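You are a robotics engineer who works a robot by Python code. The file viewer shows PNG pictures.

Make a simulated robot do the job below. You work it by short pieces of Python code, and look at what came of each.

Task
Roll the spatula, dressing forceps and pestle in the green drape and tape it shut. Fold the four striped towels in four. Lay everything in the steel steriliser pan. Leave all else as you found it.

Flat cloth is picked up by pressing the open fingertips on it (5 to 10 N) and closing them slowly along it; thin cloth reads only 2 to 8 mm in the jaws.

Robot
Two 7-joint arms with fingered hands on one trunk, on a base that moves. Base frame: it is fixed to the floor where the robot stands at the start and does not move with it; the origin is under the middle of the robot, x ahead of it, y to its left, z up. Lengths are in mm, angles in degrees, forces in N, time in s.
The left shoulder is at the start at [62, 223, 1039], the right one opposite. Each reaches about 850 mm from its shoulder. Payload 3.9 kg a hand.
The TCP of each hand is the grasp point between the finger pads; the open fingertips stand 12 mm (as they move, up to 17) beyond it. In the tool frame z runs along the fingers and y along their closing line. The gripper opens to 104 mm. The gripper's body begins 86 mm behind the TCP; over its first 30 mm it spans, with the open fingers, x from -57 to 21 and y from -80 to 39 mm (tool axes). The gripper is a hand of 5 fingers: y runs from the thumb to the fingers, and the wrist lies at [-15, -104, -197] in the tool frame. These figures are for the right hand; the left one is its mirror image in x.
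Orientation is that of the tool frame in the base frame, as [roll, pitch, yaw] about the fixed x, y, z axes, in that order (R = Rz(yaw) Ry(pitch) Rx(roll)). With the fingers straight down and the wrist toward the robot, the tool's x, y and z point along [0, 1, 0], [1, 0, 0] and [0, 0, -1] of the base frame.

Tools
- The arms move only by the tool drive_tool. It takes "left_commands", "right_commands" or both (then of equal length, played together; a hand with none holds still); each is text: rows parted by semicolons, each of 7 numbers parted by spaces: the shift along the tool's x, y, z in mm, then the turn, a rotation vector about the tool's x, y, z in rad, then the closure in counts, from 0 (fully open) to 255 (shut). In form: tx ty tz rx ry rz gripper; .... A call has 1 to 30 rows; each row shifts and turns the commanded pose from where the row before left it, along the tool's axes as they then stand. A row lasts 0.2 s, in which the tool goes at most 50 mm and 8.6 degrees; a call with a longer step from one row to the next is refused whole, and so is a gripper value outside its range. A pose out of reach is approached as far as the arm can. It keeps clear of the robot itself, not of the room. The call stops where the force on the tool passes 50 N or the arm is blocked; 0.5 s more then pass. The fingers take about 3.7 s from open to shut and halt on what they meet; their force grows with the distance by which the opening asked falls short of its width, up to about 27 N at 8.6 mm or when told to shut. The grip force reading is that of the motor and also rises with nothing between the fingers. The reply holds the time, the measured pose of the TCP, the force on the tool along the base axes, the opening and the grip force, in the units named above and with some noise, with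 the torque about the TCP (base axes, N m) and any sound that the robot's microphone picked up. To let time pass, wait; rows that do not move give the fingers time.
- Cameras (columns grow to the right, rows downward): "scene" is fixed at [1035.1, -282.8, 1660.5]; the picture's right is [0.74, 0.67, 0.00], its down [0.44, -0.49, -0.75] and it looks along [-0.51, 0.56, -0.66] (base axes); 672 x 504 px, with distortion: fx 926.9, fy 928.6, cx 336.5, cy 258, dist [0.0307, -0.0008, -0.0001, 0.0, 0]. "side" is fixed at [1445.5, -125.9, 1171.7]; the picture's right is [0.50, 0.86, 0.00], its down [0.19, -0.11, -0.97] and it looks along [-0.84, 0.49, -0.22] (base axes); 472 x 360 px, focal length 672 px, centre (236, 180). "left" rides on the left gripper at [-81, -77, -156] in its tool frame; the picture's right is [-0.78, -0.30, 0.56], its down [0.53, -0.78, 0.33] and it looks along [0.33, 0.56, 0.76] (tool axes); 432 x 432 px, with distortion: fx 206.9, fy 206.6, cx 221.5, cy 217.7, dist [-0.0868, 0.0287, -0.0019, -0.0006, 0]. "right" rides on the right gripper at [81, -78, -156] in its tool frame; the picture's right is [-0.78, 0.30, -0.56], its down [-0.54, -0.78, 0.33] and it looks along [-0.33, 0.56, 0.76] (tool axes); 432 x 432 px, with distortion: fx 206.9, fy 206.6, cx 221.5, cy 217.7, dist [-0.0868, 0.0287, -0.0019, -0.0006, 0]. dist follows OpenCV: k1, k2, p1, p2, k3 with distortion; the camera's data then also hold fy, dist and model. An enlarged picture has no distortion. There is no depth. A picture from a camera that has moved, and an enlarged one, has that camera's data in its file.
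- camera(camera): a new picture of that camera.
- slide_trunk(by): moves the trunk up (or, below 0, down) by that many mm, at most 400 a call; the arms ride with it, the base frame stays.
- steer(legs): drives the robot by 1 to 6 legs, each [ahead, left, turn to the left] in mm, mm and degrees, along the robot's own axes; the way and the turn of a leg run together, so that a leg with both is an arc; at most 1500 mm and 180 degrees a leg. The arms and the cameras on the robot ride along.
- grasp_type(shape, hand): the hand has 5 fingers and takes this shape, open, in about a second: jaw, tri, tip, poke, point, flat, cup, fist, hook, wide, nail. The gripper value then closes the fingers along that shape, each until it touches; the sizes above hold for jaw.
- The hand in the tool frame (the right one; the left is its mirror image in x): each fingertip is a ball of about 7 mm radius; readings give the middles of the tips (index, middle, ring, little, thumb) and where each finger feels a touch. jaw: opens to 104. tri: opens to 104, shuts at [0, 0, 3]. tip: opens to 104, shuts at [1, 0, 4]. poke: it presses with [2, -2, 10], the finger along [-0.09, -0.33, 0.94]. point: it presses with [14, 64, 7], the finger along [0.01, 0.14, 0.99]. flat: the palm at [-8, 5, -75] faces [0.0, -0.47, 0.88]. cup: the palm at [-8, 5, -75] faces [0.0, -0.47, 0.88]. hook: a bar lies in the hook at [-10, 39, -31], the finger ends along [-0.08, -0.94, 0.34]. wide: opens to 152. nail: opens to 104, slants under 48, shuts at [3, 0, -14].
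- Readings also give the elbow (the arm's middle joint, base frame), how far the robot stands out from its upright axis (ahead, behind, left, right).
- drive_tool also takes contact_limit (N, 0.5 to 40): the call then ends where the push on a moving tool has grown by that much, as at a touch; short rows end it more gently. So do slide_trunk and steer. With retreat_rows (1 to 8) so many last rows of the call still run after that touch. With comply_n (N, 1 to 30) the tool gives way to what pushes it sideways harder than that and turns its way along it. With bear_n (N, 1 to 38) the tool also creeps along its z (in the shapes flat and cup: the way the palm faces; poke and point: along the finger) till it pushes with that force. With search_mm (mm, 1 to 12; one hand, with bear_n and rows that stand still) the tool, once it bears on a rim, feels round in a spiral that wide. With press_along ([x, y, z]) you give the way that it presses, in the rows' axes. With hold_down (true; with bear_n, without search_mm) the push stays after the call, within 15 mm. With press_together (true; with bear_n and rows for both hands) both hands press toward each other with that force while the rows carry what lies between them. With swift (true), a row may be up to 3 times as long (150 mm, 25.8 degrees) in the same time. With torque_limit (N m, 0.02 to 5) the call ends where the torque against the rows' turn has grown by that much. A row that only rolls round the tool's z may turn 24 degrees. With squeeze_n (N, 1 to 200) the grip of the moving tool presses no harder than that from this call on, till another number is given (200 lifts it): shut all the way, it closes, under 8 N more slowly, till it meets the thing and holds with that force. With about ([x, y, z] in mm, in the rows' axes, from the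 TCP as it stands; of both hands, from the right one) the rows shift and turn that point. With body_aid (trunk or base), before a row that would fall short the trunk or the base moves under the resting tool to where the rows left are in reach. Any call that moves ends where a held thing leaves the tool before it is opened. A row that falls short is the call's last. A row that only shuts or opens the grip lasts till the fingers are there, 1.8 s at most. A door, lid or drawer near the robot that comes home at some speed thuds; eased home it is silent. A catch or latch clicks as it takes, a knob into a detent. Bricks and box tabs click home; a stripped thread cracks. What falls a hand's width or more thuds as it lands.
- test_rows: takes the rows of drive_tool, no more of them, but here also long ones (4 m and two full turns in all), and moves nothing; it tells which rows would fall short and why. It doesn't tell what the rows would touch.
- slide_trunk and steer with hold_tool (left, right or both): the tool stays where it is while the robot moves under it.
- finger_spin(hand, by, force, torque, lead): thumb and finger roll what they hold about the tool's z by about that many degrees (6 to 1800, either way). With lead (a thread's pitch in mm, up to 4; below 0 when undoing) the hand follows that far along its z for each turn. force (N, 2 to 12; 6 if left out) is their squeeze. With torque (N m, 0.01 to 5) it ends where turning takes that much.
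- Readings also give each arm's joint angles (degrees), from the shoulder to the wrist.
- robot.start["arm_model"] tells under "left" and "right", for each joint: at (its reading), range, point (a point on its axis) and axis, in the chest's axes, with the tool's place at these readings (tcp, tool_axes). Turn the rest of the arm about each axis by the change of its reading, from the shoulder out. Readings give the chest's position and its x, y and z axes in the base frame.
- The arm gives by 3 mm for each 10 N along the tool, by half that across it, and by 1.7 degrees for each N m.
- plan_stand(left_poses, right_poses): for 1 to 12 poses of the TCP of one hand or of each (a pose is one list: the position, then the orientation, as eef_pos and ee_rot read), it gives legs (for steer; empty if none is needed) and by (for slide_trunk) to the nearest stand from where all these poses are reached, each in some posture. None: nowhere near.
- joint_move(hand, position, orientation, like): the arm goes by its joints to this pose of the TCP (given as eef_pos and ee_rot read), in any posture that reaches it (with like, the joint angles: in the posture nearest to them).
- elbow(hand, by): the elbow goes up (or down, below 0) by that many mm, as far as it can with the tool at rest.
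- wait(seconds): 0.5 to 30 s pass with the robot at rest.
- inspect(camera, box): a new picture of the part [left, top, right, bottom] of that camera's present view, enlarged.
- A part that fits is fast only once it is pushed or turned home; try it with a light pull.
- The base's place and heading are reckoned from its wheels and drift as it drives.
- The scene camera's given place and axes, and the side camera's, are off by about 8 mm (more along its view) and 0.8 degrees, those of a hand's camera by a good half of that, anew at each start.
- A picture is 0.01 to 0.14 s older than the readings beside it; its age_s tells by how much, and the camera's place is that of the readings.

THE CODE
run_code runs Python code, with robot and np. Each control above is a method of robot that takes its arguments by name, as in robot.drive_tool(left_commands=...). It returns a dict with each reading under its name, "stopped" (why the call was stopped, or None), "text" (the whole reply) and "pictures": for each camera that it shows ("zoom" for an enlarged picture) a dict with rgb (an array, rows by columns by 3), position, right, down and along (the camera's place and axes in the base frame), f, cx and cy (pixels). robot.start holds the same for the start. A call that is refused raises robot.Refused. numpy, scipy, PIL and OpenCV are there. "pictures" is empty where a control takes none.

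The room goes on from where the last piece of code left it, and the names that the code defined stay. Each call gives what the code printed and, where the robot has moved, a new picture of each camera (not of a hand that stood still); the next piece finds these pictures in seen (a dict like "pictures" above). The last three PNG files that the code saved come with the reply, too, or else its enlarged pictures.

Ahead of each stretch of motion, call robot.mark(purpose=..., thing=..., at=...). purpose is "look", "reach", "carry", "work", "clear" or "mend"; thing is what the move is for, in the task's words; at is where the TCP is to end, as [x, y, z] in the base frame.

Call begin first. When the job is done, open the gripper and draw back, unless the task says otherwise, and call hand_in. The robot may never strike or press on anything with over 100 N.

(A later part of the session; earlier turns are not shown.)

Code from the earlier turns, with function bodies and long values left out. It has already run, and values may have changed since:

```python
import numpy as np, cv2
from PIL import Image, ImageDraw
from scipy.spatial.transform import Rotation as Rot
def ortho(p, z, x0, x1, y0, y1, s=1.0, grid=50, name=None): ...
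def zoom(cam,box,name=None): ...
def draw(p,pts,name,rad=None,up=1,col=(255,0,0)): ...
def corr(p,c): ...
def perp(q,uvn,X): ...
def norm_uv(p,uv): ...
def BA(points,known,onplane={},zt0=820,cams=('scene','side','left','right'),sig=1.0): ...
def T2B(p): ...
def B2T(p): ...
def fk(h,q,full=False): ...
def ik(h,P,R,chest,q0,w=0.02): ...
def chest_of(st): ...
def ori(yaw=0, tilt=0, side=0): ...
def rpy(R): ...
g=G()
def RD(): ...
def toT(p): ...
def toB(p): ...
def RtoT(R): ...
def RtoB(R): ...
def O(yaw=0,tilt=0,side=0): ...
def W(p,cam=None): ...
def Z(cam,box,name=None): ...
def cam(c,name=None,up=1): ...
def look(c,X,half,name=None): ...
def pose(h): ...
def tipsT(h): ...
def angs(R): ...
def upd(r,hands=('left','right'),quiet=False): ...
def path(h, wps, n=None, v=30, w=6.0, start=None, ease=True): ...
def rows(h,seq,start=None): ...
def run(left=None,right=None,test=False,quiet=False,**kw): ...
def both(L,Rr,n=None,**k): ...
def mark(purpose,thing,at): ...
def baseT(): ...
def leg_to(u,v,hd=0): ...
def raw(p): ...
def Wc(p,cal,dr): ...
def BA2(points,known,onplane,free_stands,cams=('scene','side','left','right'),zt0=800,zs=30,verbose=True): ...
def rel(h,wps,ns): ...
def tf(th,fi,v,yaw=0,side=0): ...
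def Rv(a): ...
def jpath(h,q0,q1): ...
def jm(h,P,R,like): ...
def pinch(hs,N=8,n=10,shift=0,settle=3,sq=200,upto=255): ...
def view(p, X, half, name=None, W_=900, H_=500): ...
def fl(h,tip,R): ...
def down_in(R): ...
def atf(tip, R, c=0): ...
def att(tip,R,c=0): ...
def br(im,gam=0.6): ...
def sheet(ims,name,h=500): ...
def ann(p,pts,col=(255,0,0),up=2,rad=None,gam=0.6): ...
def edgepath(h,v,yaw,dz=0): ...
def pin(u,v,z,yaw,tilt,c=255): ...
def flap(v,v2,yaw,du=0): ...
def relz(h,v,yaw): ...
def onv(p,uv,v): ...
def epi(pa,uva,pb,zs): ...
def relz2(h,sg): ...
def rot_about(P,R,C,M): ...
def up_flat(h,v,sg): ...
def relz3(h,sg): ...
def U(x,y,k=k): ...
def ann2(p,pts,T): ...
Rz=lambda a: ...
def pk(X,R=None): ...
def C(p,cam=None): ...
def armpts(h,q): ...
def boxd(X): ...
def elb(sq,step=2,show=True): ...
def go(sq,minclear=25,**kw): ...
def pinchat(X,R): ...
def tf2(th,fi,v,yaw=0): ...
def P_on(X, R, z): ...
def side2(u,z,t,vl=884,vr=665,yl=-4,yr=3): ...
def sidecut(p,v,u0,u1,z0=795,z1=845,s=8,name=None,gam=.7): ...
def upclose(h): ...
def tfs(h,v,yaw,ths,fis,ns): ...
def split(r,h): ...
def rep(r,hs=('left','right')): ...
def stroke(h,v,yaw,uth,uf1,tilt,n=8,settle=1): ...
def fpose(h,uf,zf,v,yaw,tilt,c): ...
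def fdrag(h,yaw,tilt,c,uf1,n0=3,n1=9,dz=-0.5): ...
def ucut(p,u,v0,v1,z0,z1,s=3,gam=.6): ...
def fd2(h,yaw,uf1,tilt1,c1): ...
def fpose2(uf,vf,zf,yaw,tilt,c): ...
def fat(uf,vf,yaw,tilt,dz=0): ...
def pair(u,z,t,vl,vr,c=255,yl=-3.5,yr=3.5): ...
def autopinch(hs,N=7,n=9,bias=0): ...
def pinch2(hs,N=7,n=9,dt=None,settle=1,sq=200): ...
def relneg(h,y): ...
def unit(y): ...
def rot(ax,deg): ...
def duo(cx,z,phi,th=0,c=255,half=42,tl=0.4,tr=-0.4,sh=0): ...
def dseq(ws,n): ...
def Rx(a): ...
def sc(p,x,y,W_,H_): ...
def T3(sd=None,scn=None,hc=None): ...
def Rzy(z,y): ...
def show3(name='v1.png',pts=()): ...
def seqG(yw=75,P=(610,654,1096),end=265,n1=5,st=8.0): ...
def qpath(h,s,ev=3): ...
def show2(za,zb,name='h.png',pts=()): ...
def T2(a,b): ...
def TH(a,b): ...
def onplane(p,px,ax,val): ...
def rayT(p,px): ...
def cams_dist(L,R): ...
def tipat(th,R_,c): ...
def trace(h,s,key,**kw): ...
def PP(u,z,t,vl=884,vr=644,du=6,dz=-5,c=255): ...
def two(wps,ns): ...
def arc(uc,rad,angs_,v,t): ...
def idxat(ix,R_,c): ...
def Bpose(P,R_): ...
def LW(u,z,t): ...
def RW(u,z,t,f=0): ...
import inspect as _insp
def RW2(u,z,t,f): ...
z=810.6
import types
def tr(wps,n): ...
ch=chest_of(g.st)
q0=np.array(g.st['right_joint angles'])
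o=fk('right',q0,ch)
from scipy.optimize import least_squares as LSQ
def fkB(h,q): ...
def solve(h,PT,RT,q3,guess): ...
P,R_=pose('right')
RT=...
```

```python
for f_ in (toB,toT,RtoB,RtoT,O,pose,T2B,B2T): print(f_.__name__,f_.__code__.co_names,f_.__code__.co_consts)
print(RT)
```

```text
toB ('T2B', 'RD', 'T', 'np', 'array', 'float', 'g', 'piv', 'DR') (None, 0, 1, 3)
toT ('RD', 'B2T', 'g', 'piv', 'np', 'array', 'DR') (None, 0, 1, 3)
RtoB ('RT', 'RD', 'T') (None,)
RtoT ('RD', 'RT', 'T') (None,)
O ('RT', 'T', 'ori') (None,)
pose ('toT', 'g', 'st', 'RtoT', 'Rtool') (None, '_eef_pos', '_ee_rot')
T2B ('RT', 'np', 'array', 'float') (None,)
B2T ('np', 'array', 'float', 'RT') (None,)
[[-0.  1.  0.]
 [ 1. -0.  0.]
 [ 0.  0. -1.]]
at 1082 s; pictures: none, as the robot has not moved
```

```python
Pk,Rk=P.copy(),R_.copy()
best=None
for a in np.arange(9.0,10.2,0.01):
    RT=Rot.from_euler('z',a,degrees=True).as_matrix()
    p_,r_=pose('right'); e=np.linalg.norm(p_-Pk)+100*np.linalg.norm(r_-Rk)
    if best is None or e<best[0]: best=(e,a)
print(best)
RT=Rot.from_euler('z',round(best[1],2),degrees=True).as_matrix()
print(pose('right')[0],pose('left')[0],angs(pose('left')[1]),baseT(),np.round(O(0,0,0),3))
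used=set()
for n,v in list(globals().items()):
    if isinstance(v,types.FunctionType) and n in ('toB','toT','RtoB','RtoT','O','pose','path','rows','run','rel','go','elb','cam','look','ortho','mark','baseT','leg_to','upd','tipsT','angs','fk','ik','armpts','boxd','T3','T2','TH','show3','show2','onplane','sc','ray','proj','onz','tri','rayT','RD','ori','W','Z','C','Rtool','chest_of','split','rep'):
        used|=set(v.__code__.co_names)
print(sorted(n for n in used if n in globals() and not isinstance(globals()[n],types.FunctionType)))
```

```text
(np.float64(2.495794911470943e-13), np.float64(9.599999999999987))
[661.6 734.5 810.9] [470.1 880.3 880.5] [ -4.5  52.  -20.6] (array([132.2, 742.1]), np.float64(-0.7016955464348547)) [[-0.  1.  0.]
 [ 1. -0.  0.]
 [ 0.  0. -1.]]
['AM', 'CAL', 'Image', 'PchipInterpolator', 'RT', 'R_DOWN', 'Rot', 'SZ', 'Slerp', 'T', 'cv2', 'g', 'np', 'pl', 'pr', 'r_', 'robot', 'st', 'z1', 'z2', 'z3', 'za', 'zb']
at 1082 s; pictures: none, as the robot has not moved
```

```python
Pn,Rn=pose('right')
for lab,P_t,R_t in (('now',Pn,Rn),('y40',(650,725,z),O(40,0,0)),('y28',(635,715,z),O(28,0,0)),('goal',(589,690,z),O(0,0,0))):
    print(lab); q=q0.copy()
    for q3 in (-147,-140,-130,-120,-110,-100,-85,-70):
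        q,e=solve('right',P_t,R_t,q3,q); print('  ',np.round(q),round(e,1))
```

```text
now
   [ 109.    7. -147.   83.  -40.    5.  162.] 0.0
   [ 106.   11. -140.   83.  -72.   10.  189.] 0.0
   [ 100.   16. -130.   83.  -87.   17.  195.] 0.0
   [  95.   20. -120.   83.  -94.   25.  195.] 0.0
   [  88.   23. -110.   83. -100.   31.  193.] 0.0
   [  82.   25. -100.   83. -105.   38.  190.] 0.0
   [  72.   25.  -85.   83. -112.   47.  186.] 0.0
   [  62.   23.  -70.   83. -119.   56.  181.] 0.0
y40
   [ 111.    7. -147.   92. -139.   13.  273.] 0.0
   [ 107.   12. -140.   92. -128.   18.  256.] 0.0
   [ 101.   18. -130.   92. -123.   25.  242.] 0.0
   [  95.   22. -120.   92. -122.   32.  233.] 0.0
   [  88.   25. -110.   92. -123.   38.  226.] 0.0
   [  81.   27. -100.   92. -125.   44.  219.] 0.0
   [  70.   27.  -85.   92. -129.   52.  211.] 0.0
   [  60.   25.  -70.   92. -133.   60.  203.] 0.0
y28
   [ 112.    7. -147.   98. -144.   24.  289.] 0.0
   [ 108.   12. -140.   98. -138.   29.  277.] 0.0
   [ 102.   18. -130.   98. -135.   35.  264.] 0.0
   [  95.   23. -120.   98. -134.   42.  254.] 0.0
   [  88.   26. -110.   98. -135.   47.  246.] 0.0
   [  80.   28. -100.   98. -136.   53.  239.] 0.0
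   [  69.   28.  -85.   98. -139.   60.  229.] 0.0
   [  57.   26.  -70.   98. -144.   67.  220.] 0.0
goal
   [ 115.    2. -147.  110. -135.   47.  314.] 0.0
   [ 110.    9. -140.  110. -136.   53.  306.] 0.0
   [ 103.   16. -130.  110. -137.   61.  296.] 0.0
   [  94.   22. -120.  110. -140.   68.  288.] 0.0
   [  86.   25. -110.  110. -143.   74.  280.] 0.0
   [  77.   27. -100.  110. -147.   79.  273.] 0.0
   [  65.   28.  -85.  110. -153.   85.  262.] 0.0
   [  52.   25.  -70.  110. -160.   90.  250.] 0.0
at 1082 s; pictures: none, as the robot has not moved
```

```python
def solve2(q3,q5,q6,guess,zz=810.8):
    def f(x):
        q=np.array([x[0],x[1],q3,x[2],q5,q6,x[3]]); P_,Rm=fkB('right',q)
        return np.r_[P_[2]-(zz+1),200*Rm[0,2],200*Rm[1,2], 0.01*(x[3]-guess[6])]
    s=LSQ(f,[guess[0],guess[1],guess[3],guess[6]]); x=s.x
    q=np.array([x[0],x[1],q3,x[2],q5,q6,x[3]]); P_,Rm=fkB('right',q)
    return q,toT(P_),angs(RtoT(Rm)),np.linalg.norm(s.fun[:3])
for q3 in (-147,-140):
  q=q0.copy()
  for q5,q6 in ((-32,4),(-32,0),(-25,-4),(-15,-8),(0,-12),(15,-16),(30,-22)):
    q,P_,a_,e=solve2(q3,q5,q6,q); print(np.round(q),np.round(P_),np.round(a_),round(e,1))
```

```text
[ 109.    3. -147.   83.  -32.    4.  155.] [650. 766. 812.] [57.  0. -0.] 0.0
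[ 112.   -2. -147.   89.  -32.    0.  155.] [599. 806. 812.] [64.  0. -0.] 0.0
[ 114.  -13. -147.   91.  -25.   -4.  155.] [550. 868. 812.] [69.  0. -0.] 0.0
[ 118.  -23. -147.   92.  -15.   -8.  155.] [511. 912. 812.] [69.  0. -0.] 0.0
[ 122.  -33. -147.   93.    0.  -12.  155.] [485. 943. 812.] [63.  0. -0.] 0.0
[ 127.  -38. -147.   95.   15.  -16.  155.] [477. 947. 812.] [54.  0. -0.] 0.0
[ 130.  -40. -147.  100.   30.  -22.  155.] [483. 918. 812.] [40.  0. -0.] 0.0
[ 110.  -20. -140.   83.  -32.    4.  155.] [506. 946. 812.] [81.  0. -0.] 0.0
[ 113.  -22. -140.   89.  -32.    0.  155.] [469. 944. 812.] [85.  0. -0.] 0.0
[ 117.  -29. -140.   91.  -25.   -4.  155.] [431. 968. 812.] [86.  0. -0.] 0.0
[ 121.  -35. -140.   92.  -15.   -8.  155.] [408. 985. 812.] [82.  0. -0.] 0.0
[ 126.  -42. -140.   93.    0.  -12.  155.] [400. 997. 812.] [74.  0. -0.] 0.0
[ 131.  -46. -140.   95.   15.  -16.  155.] [407. 992. 812.] [63.  0. -0.] 0.0
[ 135.  -46. -140.  100.   30.  -22.  155.] [423. 960. 812.] [48.  0. -0.] 0.0
at 1082 s; pictures: none, as the robot has not moved
```

```python
def solve3(q3,q5,q6,guess,xy,zz=810.8):
    def f(x):
        q=np.array([x[0],x[1],q3,x[2],q5,q6,x[3]]); P_,Rm=fkB('right',q); Pt=toT(P_)
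        return np.r_[P_[2]-(zz+1),300*Rm[2,1],Pt[0]-xy[0],Pt[1]-xy[1]]
    s=LSQ(f,[guess[0],guess[1],guess[3],guess[6]]); x=s.x
    q=np.array([x[0],x[1],q3,x[2],q5,q6,x[3]]); P_,Rm=fkB('right',q)
    return q,toT(P_),angs(RtoT(Rm)),np.linalg.norm(s.fun),RtoT(Rm)
for xy in ((660,734),(640,720)):
  q=q0.copy()
  for q5,q6 in ((-32,4),(-32,0),(-25,-4),(-15,-8),(0,-12),(15,-16),(30,-22)):
    q,P_,a_,e,_=solve3(-147,q5,q6,q,xy); print(np.round(q),np.round(P_),np.round(a_),round(e,1))
```

```text
[ 109.    8. -147.   84.  -32.    4.  164.] [660. 734. 812.] [45. -0.  7.] 0.0
[ 108.   10. -147.   85.  -32.    0.  178.] [660. 734. 812.] [31. -0. 17.] 0.0
[ 107.   12. -147.   87.  -25.   -4.  178.] [660. 734. 812.] [24. -0. 23.] 0.0
[ 107.   13. -147.   89.  -15.   -8.  173.] [660. 734. 812.] [18. -0. 26.] 0.0
[ 107.   12. -147.   91.    0.  -12.  162.] [660. 734. 812.] [14. -0. 25.] 0.0
[ 108.   10. -147.   92.   15.  -16.  149.] [660. 734. 812.] [12. -0. 22.] 0.0
[ 110.    7. -147.   93.   30.  -22.  138.] [660. 734. 812.] [ 9. -0. 16.] 0.0
[ 110.   10. -147.   88.  -32.    4.  150.] [640. 720. 812.] [57. -0.  1.] 1.8
[ 111.   10. -147.   92.  -32.    0.  127.] [640. 720. 812.] [ 76.  -0. -13.] 0.0
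[ 110.   11. -147.   94.  -25.   -4.  111.] [640. 720. 812.] [ 82.  -0. -19.] 0.0
[ 110.   11. -147.   96.  -15.   -8.   98.] [640. 720. 812.] [ 82.  -0. -22.] 0.0
[ 111.   10. -147.   97.    0.  -12.   89.] [640. 720. 812.] [ 77.  -0. -22.] 0.0
[ 112.    8. -147.   98.   15.  -16.   86.] [640. 720. 812.] [ 66.  -0. -18.] 0.0
[ 112.    6. -147.   98.   30.  -22.   92.] [640. 720. 812.] [ 49.  -0. -13.] 0.0
at 1082 s; pictures: none, as the robot has not moved
```

```python
cands={}
for k,(x1,y1) in enumerate(((660,734),(656,731),(652,728),(648,724))):
  for j,s1 in enumerate((12,18,25)):
    w=[((x1,y1,z),O(40,0,s1),0),((x1-2,y1-3,z),O(24,0,s1*0.5+16),0),((x1-12,y1-12,z),O(10,0,26),0),((589,690,z),O(-1.5,0,22),0)]
    cands[k,j]=w; print(k,j,tr(w,22)[:150])
```

```text
0 0 every row is in reach
right fingertips at the last pose, as now bent (base frame): [[523.0, 776.0, 804.0], [463.0, 742.0, 846.0], [462.0, 723.0, 848.0
0 1 every row is in reach
right fingertips at the last pose, as now bent (base frame): [[523.0, 776.0, 804.0], [463.0, 742.0, 846.0], [463.0, 723.0, 848.0
0 2 every row is in reach
right fingertips at the last pose, as now bent (base frame): [[523.0, 776.0, 804.0], [463.0, 742.0, 846.0], [462.0, 724.0, 848.0
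1 0 every row is in reach
right fingertips at the last pose, as now bent (base frame): [[523.0, 776.0, 804.0], [463.0, 742.0, 846.0], [462.0, 723.0, 848.0
1 1 every row is in reach
right fingertips at the last pose, as now bent (base frame): [[523.0, 776.0, 804.0], [463.0, 742.0, 846.0], [462.0, 724.0, 848.0
1 2 every row is in reach
right fingertips at the last pose, as now bent (base frame): [[523.0, 776.0, 804.0], [463.0, 742.0, 846.0], [462.0, 723.0, 848.0
2 0 right hand would fall short: row 13 (row 13: joint 3, 7 at its end (1 is at the shoulder); short by 3.0 mm and 4.0 degrees; another posture of the arm
2 1 every row is in reach
right fingertips at the last pose, as now bent (base frame): [[523.0, 776.0, 804.0], [463.0, 742.0, 846.0], [462.0, 723.0, 848.0
2 2 every row is in reach
right fingertips at the last pose, as now bent (base frame): [[522.0, 776.0, 804.0], [463.0, 742.0, 846.0], [462.0, 723.0, 848.0
3 0 right hand would fall short: row 10 (row 10: joint 3, 7 at its end (1 is at the shoulder); short by 3.0 mm and 3.0 degrees; another posture of the arm
3 1 every row is in reach
right fingertips at the last pose, as now bent (base frame): [[523.0, 776.0, 804.0], [463.0, 742.0, 846.0], [462.0, 723.0, 848.0
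3 2 every row is in reach
right fingertips at the last pose, as now bent (base frame): [[522.0, 776.0, 804.0], [463.0, 742.0, 846.0], [462.0, 723.0, 848.0
at 1082 s; pictures: scene, side
```

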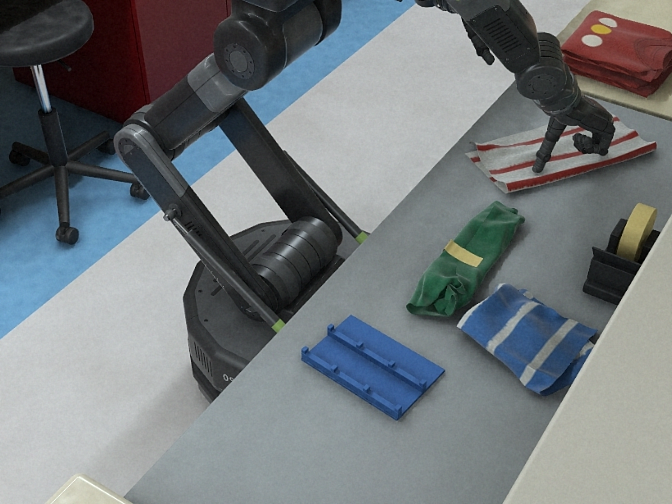

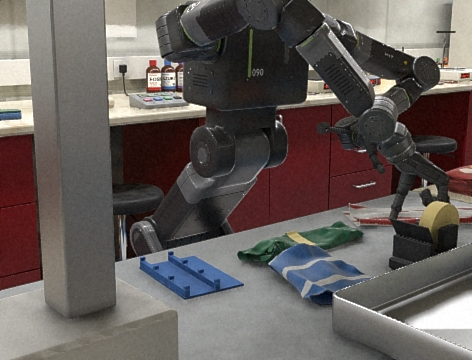

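```python
R=rel('right',[cands[1,1]],[22])
mark('work','white/red striped towel',(589,690,z))
r=run(right=R,bear_n=7); rep(r,('right',))
z1=look('scene',(590,730,810),200,'b.png'); ortho(z1,803,420,760,600,900,s=2.2,grid=50,name='a.png')
```

```text
t 1086.9 stopped: None
  right [590.6 692.8 810. ] ang [-2.2  0.2 22.2] F [ 4.1  2.3 15.2] open 87.9 ff 0.0 q [110, 17, -148, 114, 14, -40, 159]
   right_touch [None, None, None, None, [-2.3, -58.8, 8.8]]
   right joints allow a turn about the tool's z of [140.0, -360.0]
   stops so far 1
right [[649.6, 692.6, 809.3], [585.7, 666.8, 850.4], [582.0, 649.1, 852.7], [536.3, 698.3, 808.5]] Nt,Nf [12.1  3.1] [-0.15, 0.56, -0.13] [3.7, 2.9, 15.2] c 0
at 1087 s; pictures: scene, right, side, b.png, a.png
```

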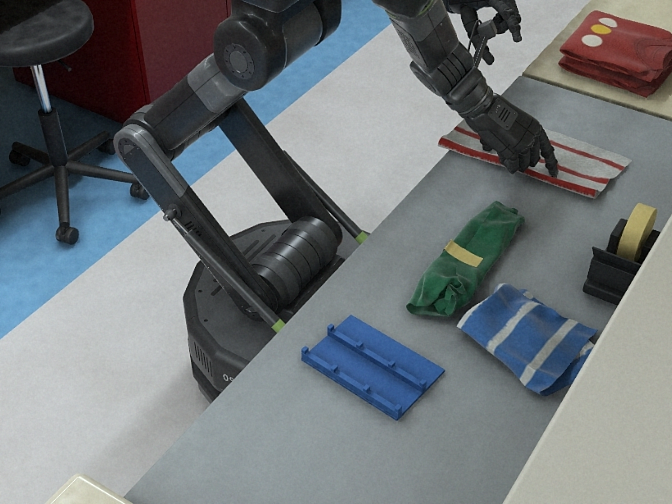

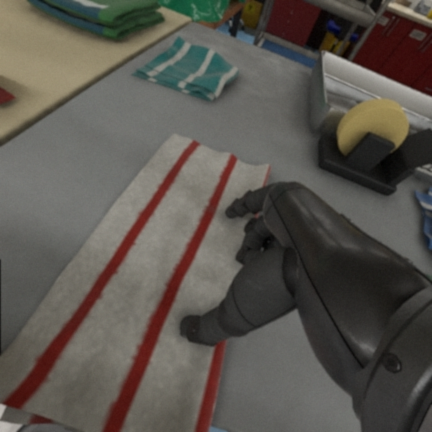

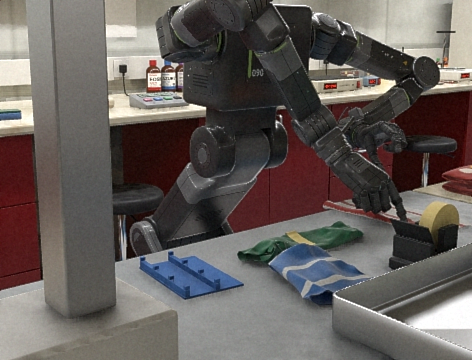

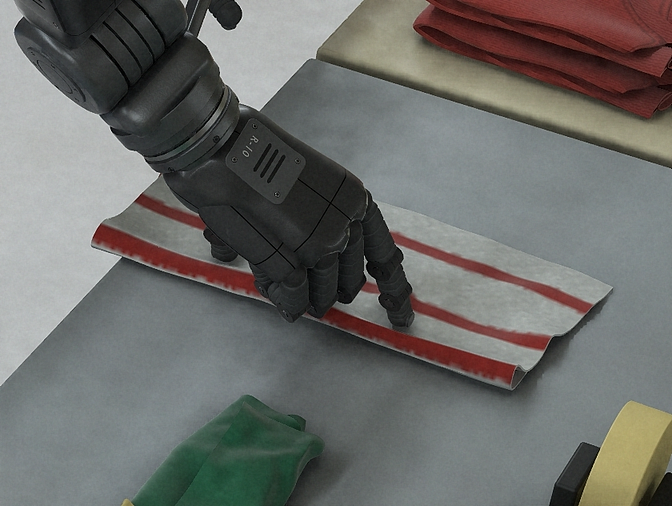

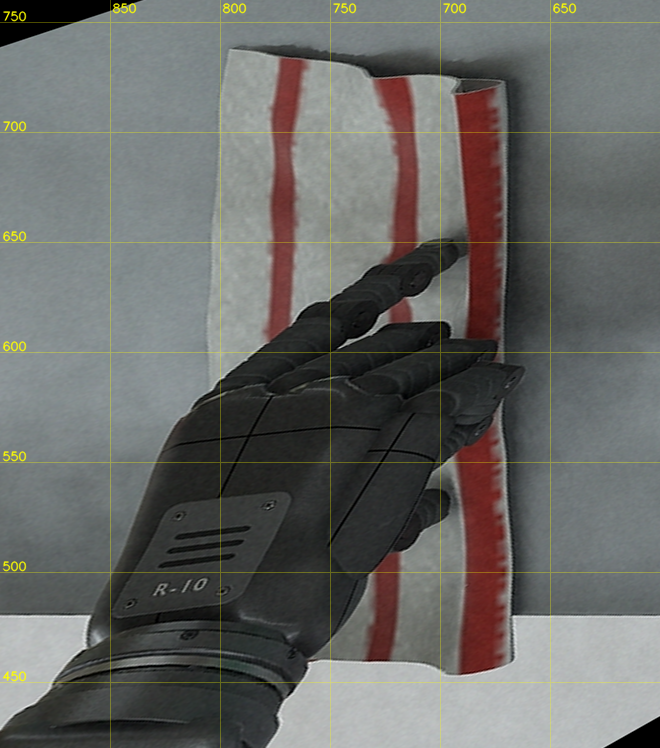

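```python
mark('work','white/red striped towel',(580,725,811))
r=run(right=rel('right',[[((580,725,811.5),O(-1,0,22),0)]],[5]),bear_n=7)
vL,vR=801,726
SL=lambda t:O(0,t,-32); SR=lambda t:O(0,t,32)
R=rel('right',[[((572,723,838),O(0,3,24),10),((520,722,868),O(0,22,28),60),((450,722,858),SR(48),100),((424,722,825),SR(66),120),tipat((428,vR,776),SR(72),120)]],[16])
L=rel('left',[[((450,860,860),O(-3,60,-26),120),((425,825,830),SL(68),120),tipat((428,vL,776),SL(72),120)]],[16])
print(cams_dist(L,R),cams_dist(L[-1:],R[-1:]))
print(robot.test_rows(left_commands=rows('left',L),right_commands=rows('right',R))['text'][:500]); c=elb({'left':L,'right':R})
z1=look('scene',(590,760,810),200,'b.png'); ortho(z1,803,420,760,640,900,s=2.2,grid=50,name='a.png')
```

```text
t 1089.1 stopped: None
  right [576.5 720.8 812.7] ang [-0.8  0.2 21.8] F [ 0.3 -0.1  2.3] open 88.3 ff 0.0 q [109, 14, -144, 115, 18, -44, 156]
   right joints allow a turn about the tool's z of [140.0, -360.0]
   stops so far 1
106.0 106.0
every row is in reach
left fingertips at the last pose, as now bent (base frame): [[312.0, 856.0, 842.0], [258.0, 882.0, 817.0], [257.0, 901.0, 813.0], [254.0, 914.0, 812.0], [290.0, 853.0, 774.0]]
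right fingertips at the last pose, as now bent (base frame): [[328.0, 784.0, 854.0], [281.0, 740.0, 816.0], [284.0, 722.0, 813.0], [288.0, 710.0, 811.0], [294.0, 776.0, 752.0]]
left arm clearance 179 at row 15 [252. 920. 760.] | end elbow [ 209. 1178.  911.] q [  14.   44.  -87.  107. -112.  -71.  140.] ikerr 0.0
right arm clearance 134 at row 2 [325. 354. 926.] | end elbow [210. 335. 886.] q [  15.   37.  -88.  105. -110.  -69.  135.] ikerr 0.0
at 1090 s; pictures: scene, right, side, b.png, a.png
```

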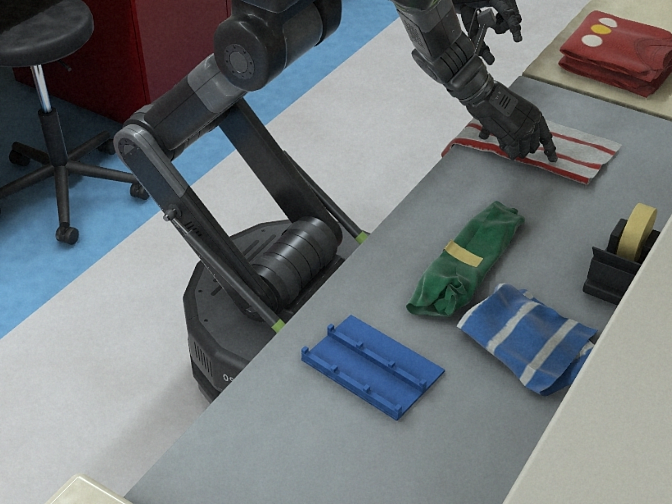

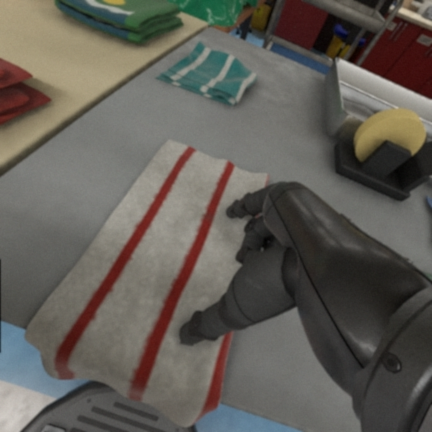

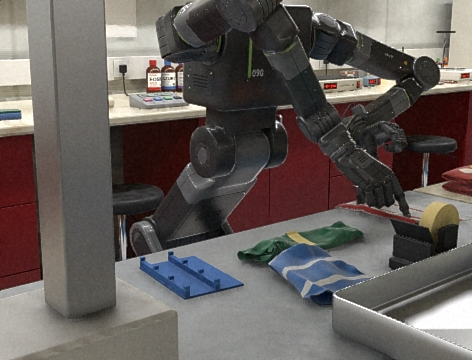

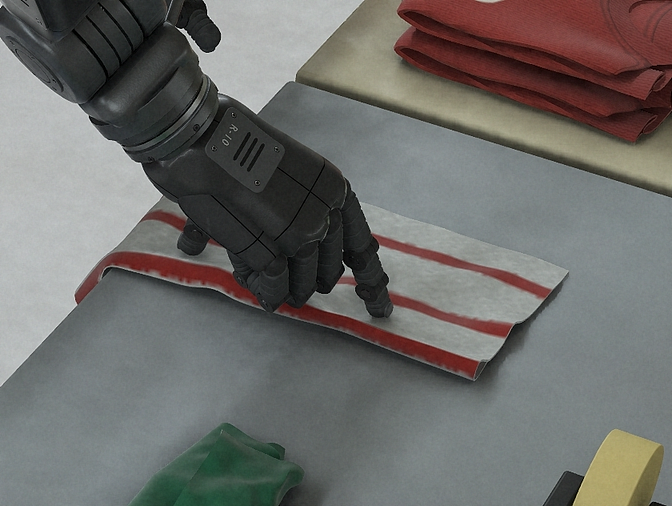

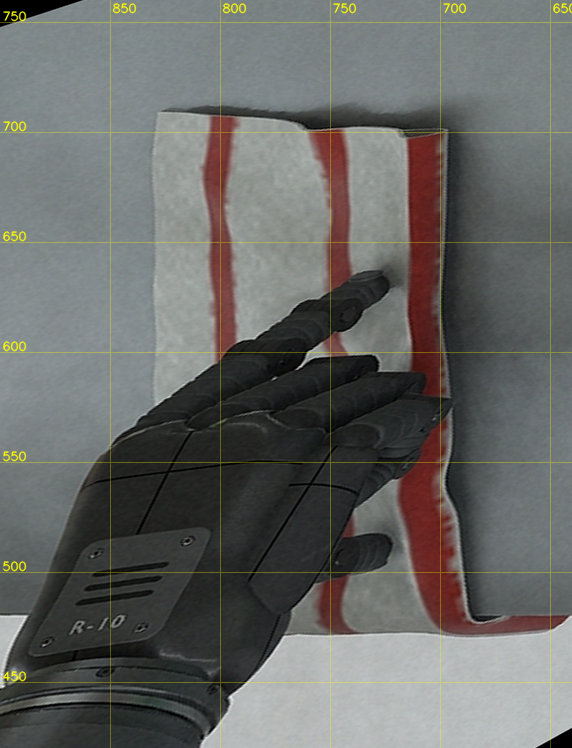

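```python
mark('mend','white/red striped towel',(593,723,811))
r=run(right=rel('right',[((576.5,721,811.5),O(-1,0,22),0),[((593,723,811.5),O(0,0,22),0)]],[2,6]),bear_n=7); rep(r,('right',))
z1=look('scene',(590,760,810),200,'b.png'); ortho(z1,803,420,760,640,900,s=2.2,grid=50,name='a.png'); pl=cam('left','c.png',2)
```

```text
t 1092.3 stopped: None
  right [592.  724.8 810.3] ang [-0.2 -0.  21.9] F [-1.4  0.2  7.9] open 90.2 ff 0.1 q [109, 14, -144, 111, 19, -40, 154]
   right joints allow a turn about the tool's z of [140.0, -360.0]
   stops so far 1
right [[649.7, 725.5, 808.7], [588.1, 698.8, 850.8], [585.1, 681.0, 853.3], [533.6, 724.7, 809.8]] Nt,Nf [5.5 2.4] [-0.13, 0.24, 0.0] [-1.4, 0.0, 7.9] c 0
at 1093 s; pictures: scene, right, side, b.png, a.png, c.png
```

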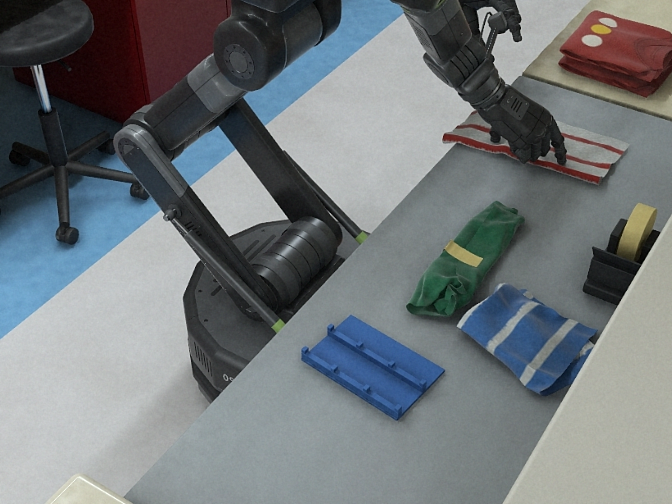

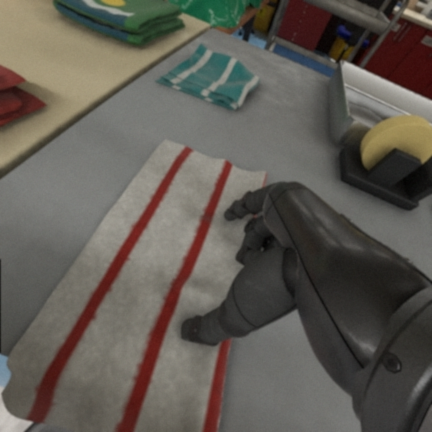

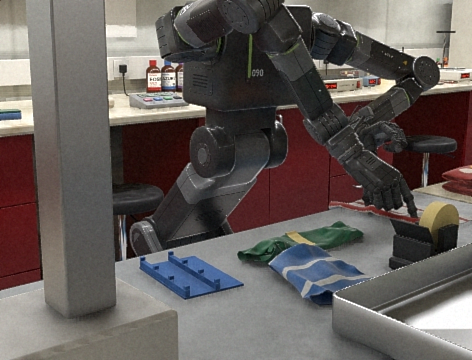

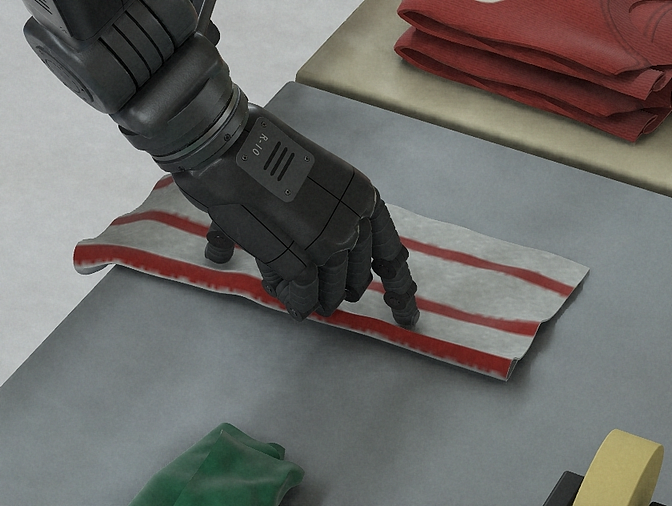

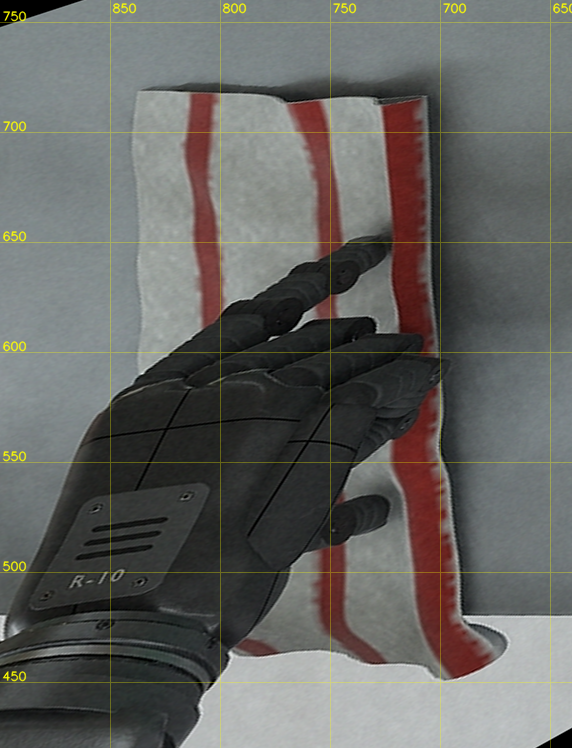

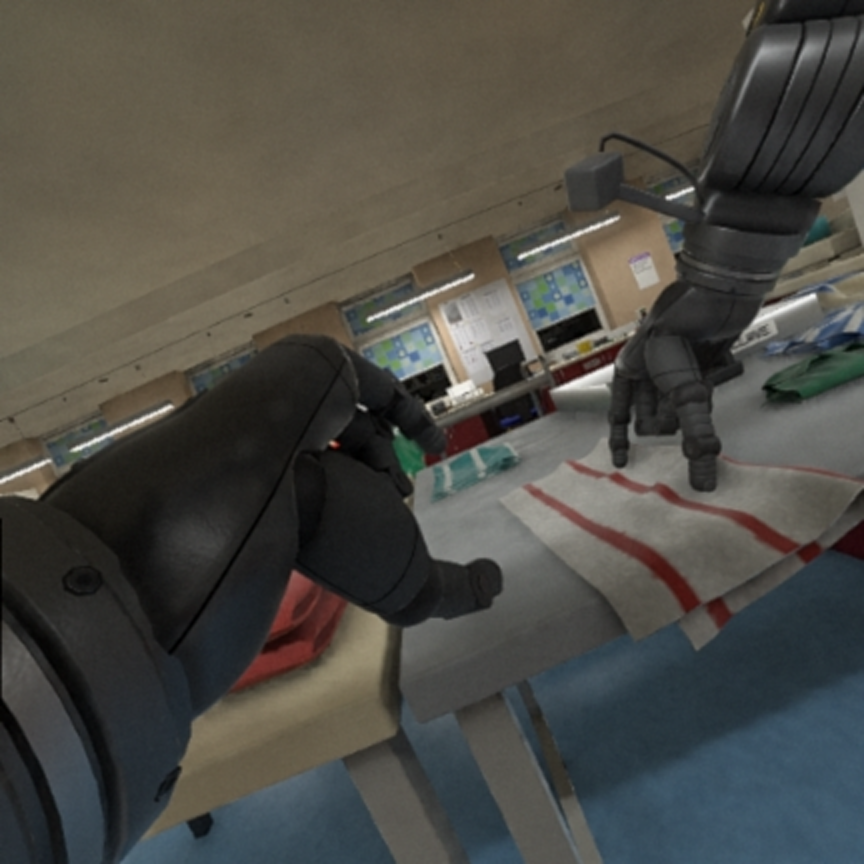

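```python
za=look('left',(460,780,795),75); zb=look('right',(465,790,795),75); z1=look('scene',(465,770,795),90)
show2(za,zb); Image.fromarray(z1['rgb']).save('c.png')
```

```text
at 1096 s; pictures: h.png, c.png
```

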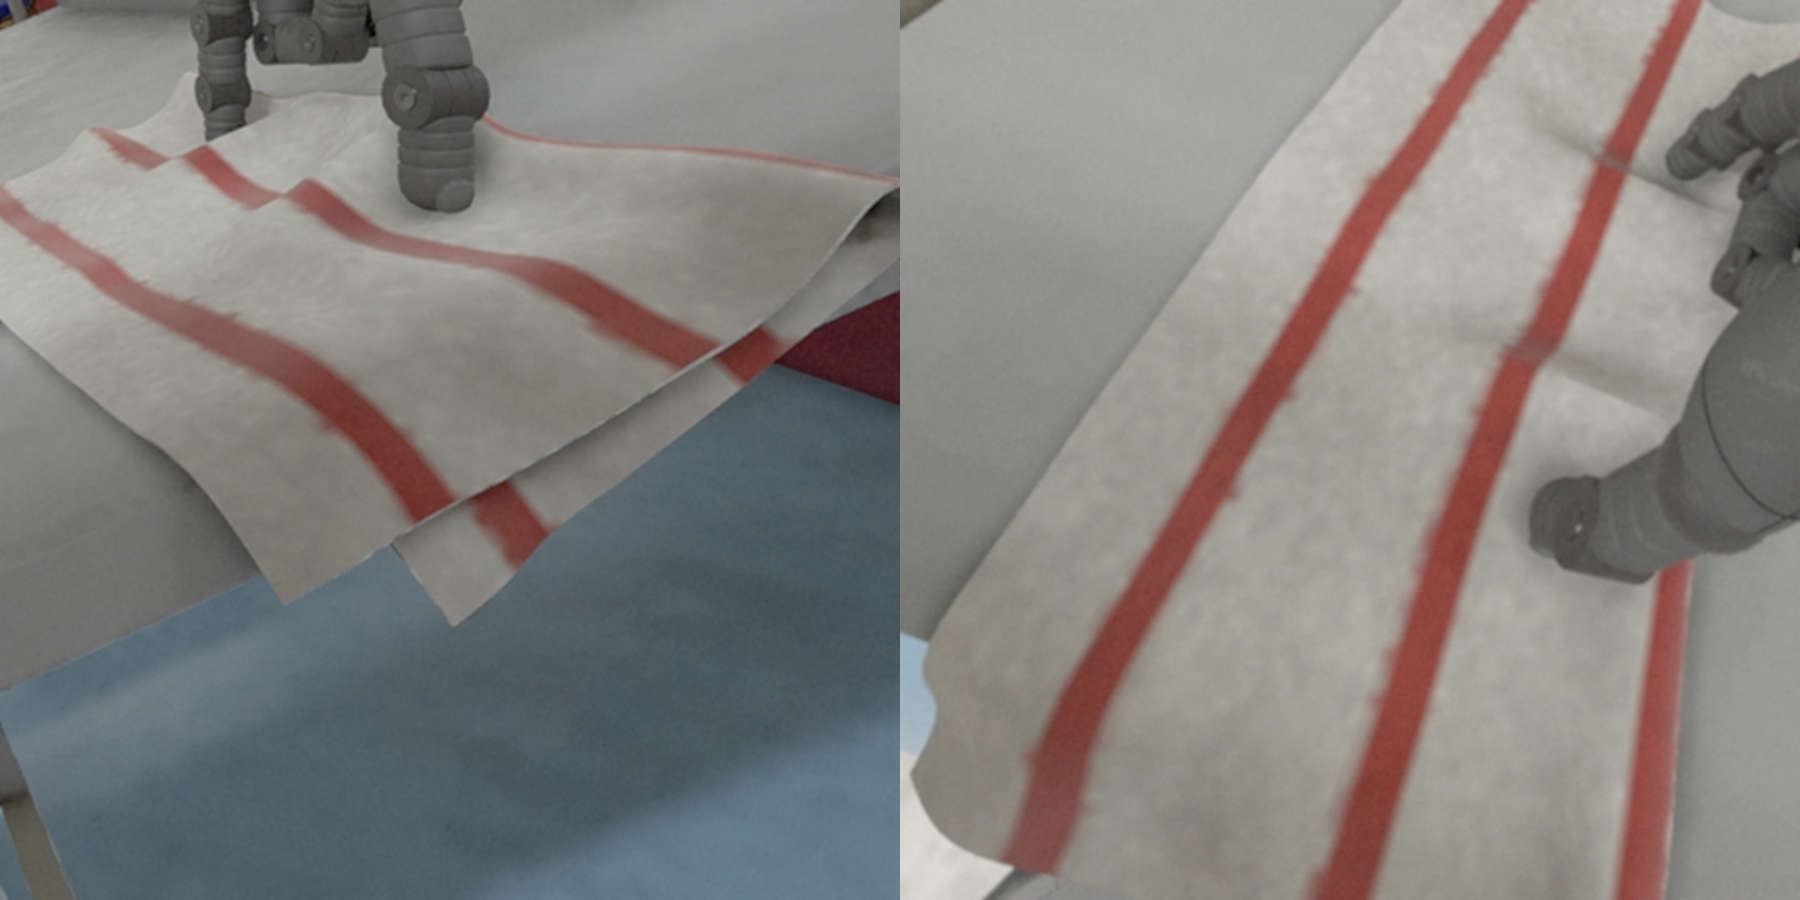

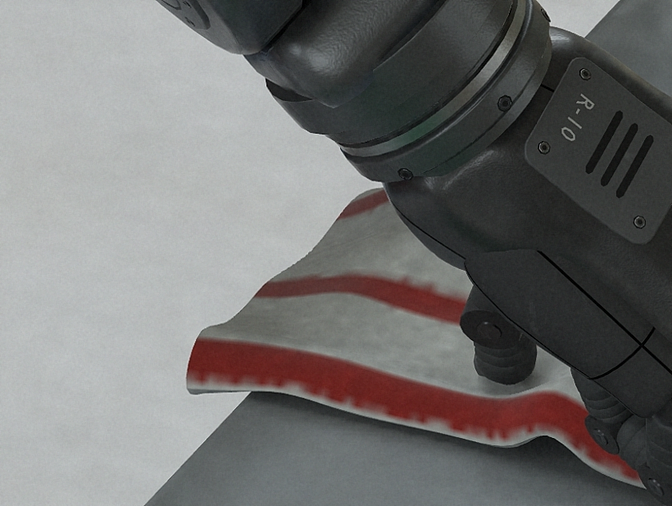

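```python
print(T2((285,604),(912,775))); print(T2((432,512),(1033,868)))
for nm,xy in (('bot corner',(455,626)),('bot stripe',(533,547))):
    print(nm,[np.round(onplane(za,sc(za,xy[0],xy[1],900,900),0,uu)) for uu in (455,462,470)])
```

```text
[460.7 825.5 782.1] [0.1 0.1]
[460.7 825.5 782.1]
[457.2 795.2 788.8] [0.3 0.3]
[457.2 795.2 788.8]
bot corner [array([455., 800., 769.]), array([462., 797., 763.]), array([470., 793., 756.])]
bot stripe [array([455., 782., 777.]), array([462., 778., 771.]), array([470., 773., 764.])]
at 1096 s; pictures: none, as the robot has not moved
```

```python
vL,vR=782,712
R=rel('right',[[((586,722,838),O(0,3,24),10),((525,718,870),O(0,22,28),55),((445,714,860),SR(48),95),((418,712,815),SR(66),105),tipat((432,vR,753),SR(72),105)]],[17])
L=rel('left',[[((450,860,860),O(-3,60,-26),115),((420,815,820),SL(68),105),tipat((432,vL,752),SL(72),105)]],[17])
print(cams_dist(L,R))
mark('reach','white/red striped towel',(466,vR,808))
r=go({'left':L,'right':R},minclear=25)
if r: rep(r)
z1=look('scene',(560,760,810),200,'b.png'); za=look('left',(462,770,785),70); zb=look('right',(462,730,785),70); show2(za,zb)
```

```text
101.0
left arm clearance 174 at row 16 [257. 901. 738.] | end elbow [ 216. 1157.  895.] q [  15.   40.  -88.  101. -112.  -72.  140.] ikerr 0.0
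right arm clearance 133 at row 2 [337. 352. 937.] | end elbow [214. 333. 889.] q [  16.   38.  -89.  101. -111.  -71.  139.] ikerr 0.1
t 1101.6 stopped: None
  left [441.2 783.3 788.6] ang [ -0.3  71.9 -32.1] F [ 0.4 -0.3  0.3] open 60.9 ff 0.0 q [37, 36, -118, 101, -96, -90, 136]
  right [442.  707.9 785.5] ang [-0.6 72.2 32.7] F [1.3 1.9 2.3] open 61.9 ff 0.1 q [38, 33, -119, 99, -95, -91, 136]
   left joints allow a turn about the tool's z of [110.0, -90.0]
   right joints allow a turn about the tool's z of [90.0, -110.0]
   stops so far 1
left [[456.2, 781.1, 822.6], [406.3, 814.9, 796.9], [407.1, 834.3, 792.4], [431.6, 782.2, 752.2]] Nt,Nf [-78.   78.3] [0.03, 0.04, 0.01] [0.4, -0.2, 0.3] c 105
right [[456.8, 710.4, 819.9], [407.3, 675.1, 792.5], [407.1, 657.2, 789.4], [432.3, 709.3, 747.7]] Nt,Nf [-3942.6  3944.9] [-0.17, 0.22, -0.17] [1.0, 2.1, 2.3] c 105
at 1102 s; pictures: scene, right, left, side, b.png, h.png
```

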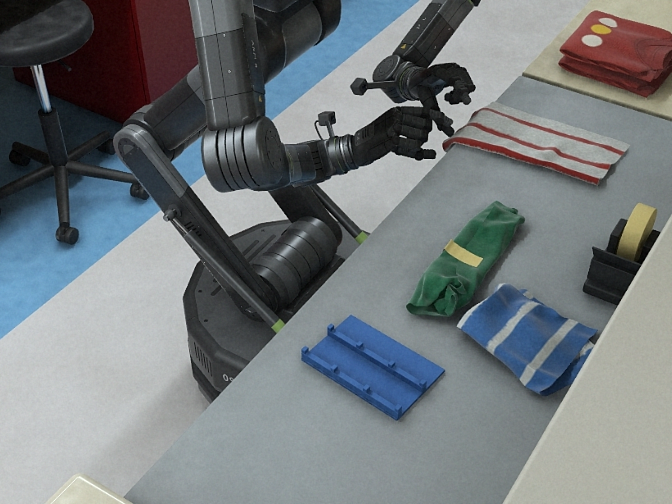

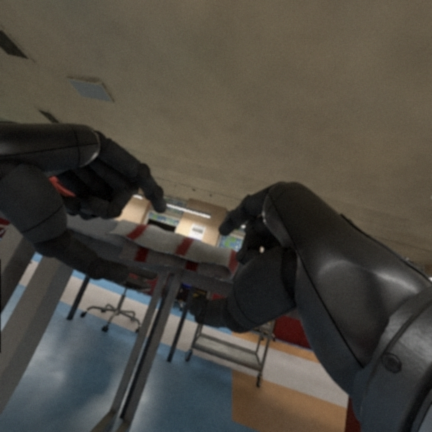

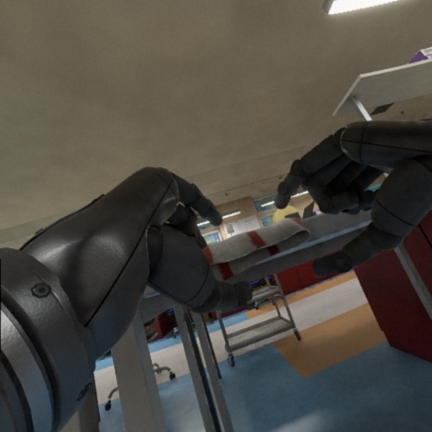

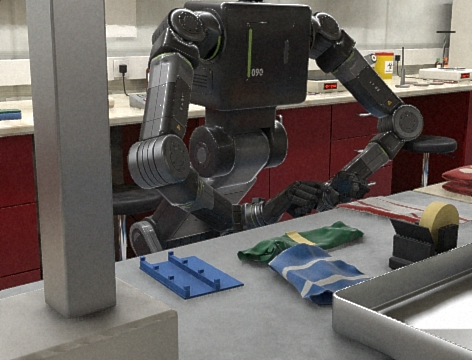

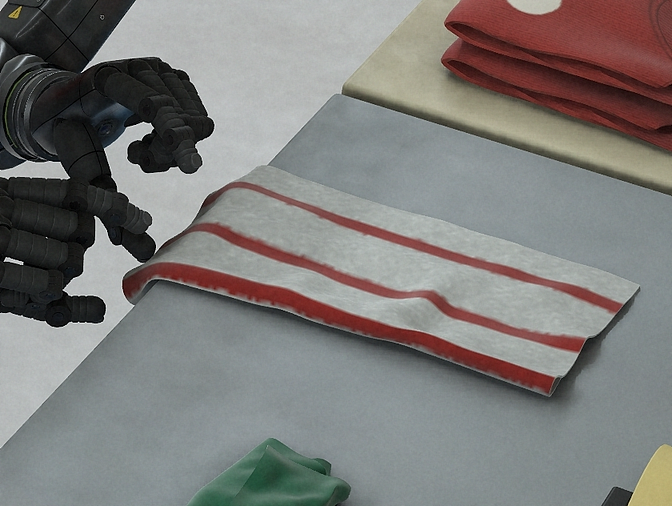

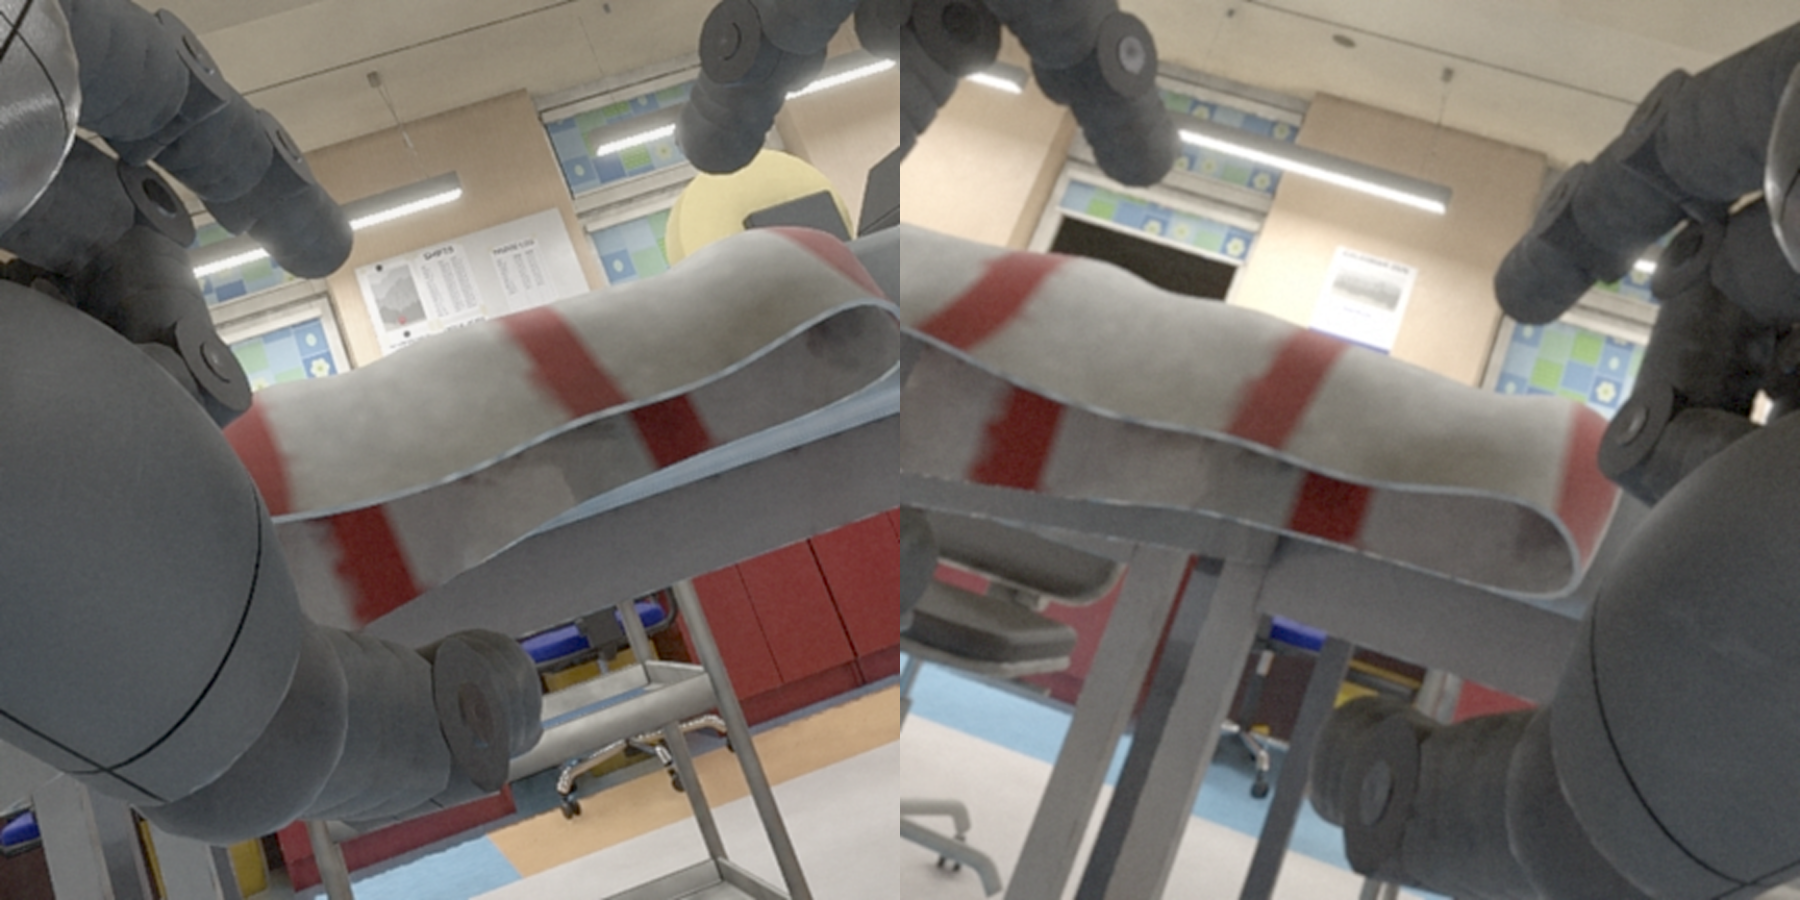

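```python
T2((390,608),(1003,483)); T2((685,455),(1322,535)); T2((600,410),(1255,445)); T2((898,345),(1580,570))
z1=look('scene',(590,760,810),200); ortho(z1,803,420,760,640,900,s=2.2,grid=50,name='a.png')
```

```text
[469.2 785.9 762.4] [0.9 0.9]
[467.7 731.6 770.1] [1.2 1.2]
[458.8 744.9 780.4] [1.5 1.5]
[466.5 690.  776.6] [0.8 0.8]
at 1102 s; pictures: a.png
```

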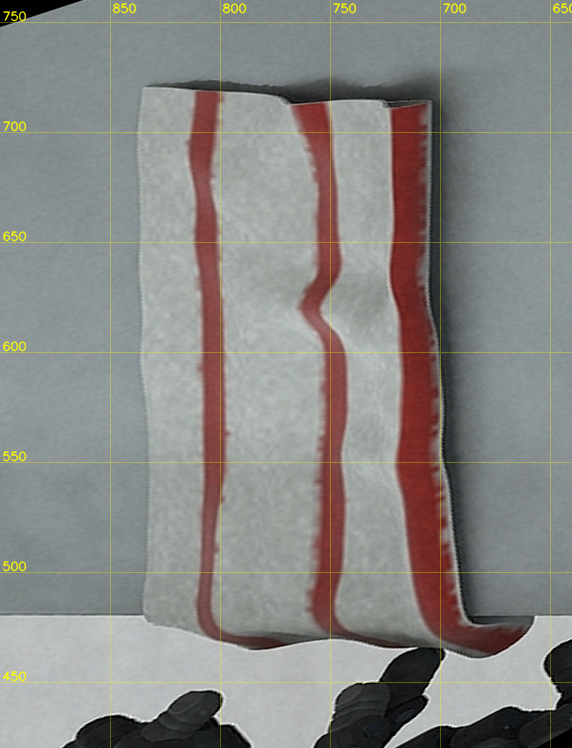

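```python
vL,vR=784,713
def scoop(v,S,dz):
    return [[tipat((474,v,752+dz*.6),S(72),105)],[tipat((468,v,758+dz),S(72),108),tipat((461,v,766+dz),S(71),122),tipat((462,v,780+dz*.5),S(68),155),tipat((465.5,v,792),S(65),185),tipat((465,v,801),S(62),205)]]
L=rel('left',scoop(vL,SL,0),[5,12]); R=rel('right',scoop(vR,SR,6),[5,12])
print(cams_dist(L,R))
mark('reach','white/red striped towel',(466,vR,808))
r=go({'left':L,'right':R},minclear=25)
if r: rep(r)
z1=look('scene',(470,750,805),90,'b.png'); za=look('left',(460,770,805),60); zb=look('right',(460,730,805),60); show2(za,zb)
```

```text
102.0
left arm clearance 132 at row 4 [299. 903. 739.] | end elbow [ 204. 1175.  910.] q [ 12.  44. -78. 113. -99. -58. 135.] ikerr 0.0
right arm clearance 132 at row 4 [299. 594. 742.] | end elbow [201. 319. 897.] q [ 13.  41. -78. 112. -99. -56. 133.] ikerr 0.0
t 1105.5 stopped: None
  left [470.9 785.4 817.6] ang [  0.3  61.8 -32. ] F [ 0.8 -0.4  0.2] open 22.3 ff 0.1 q [42, 41, -115, 114, -84, -82, 134]
  right [470.7 712.  817.7] ang [ 0.8 61.7 31.4] F [1.3 2.1 2. ] open 17.6 ff 0.0 q [44, 38, -116, 113, -83, -82, 132]
   left joints allow a turn about the tool's z of [110.0, -170.0]
   right joints allow a turn about the tool's z of [170.0, -270.0]
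   stops so far 1
left [[482.2, 783.2, 830.9], [438.1, 817.7, 830.4], [437.5, 836.0, 827.3], [464.2, 783.4, 800.7]] Nt,Nf [ 2.3 -2.1] [0.04, 0.0, -0.01] [0.9, -0.3, 0.2] c 205
right [[481.6, 713.1, 831.1], [437.2, 679.0, 831.2], [437.1, 661.3, 828.4], [464.3, 713.2, 800.7]] Nt,Nf [-44.2  46.2] [-0.18, 0.22, -0.21] [0.9, 2.3, 2.0] c 205
at 1106 s; pictures: scene, right, left, side, b.png, h.png
```

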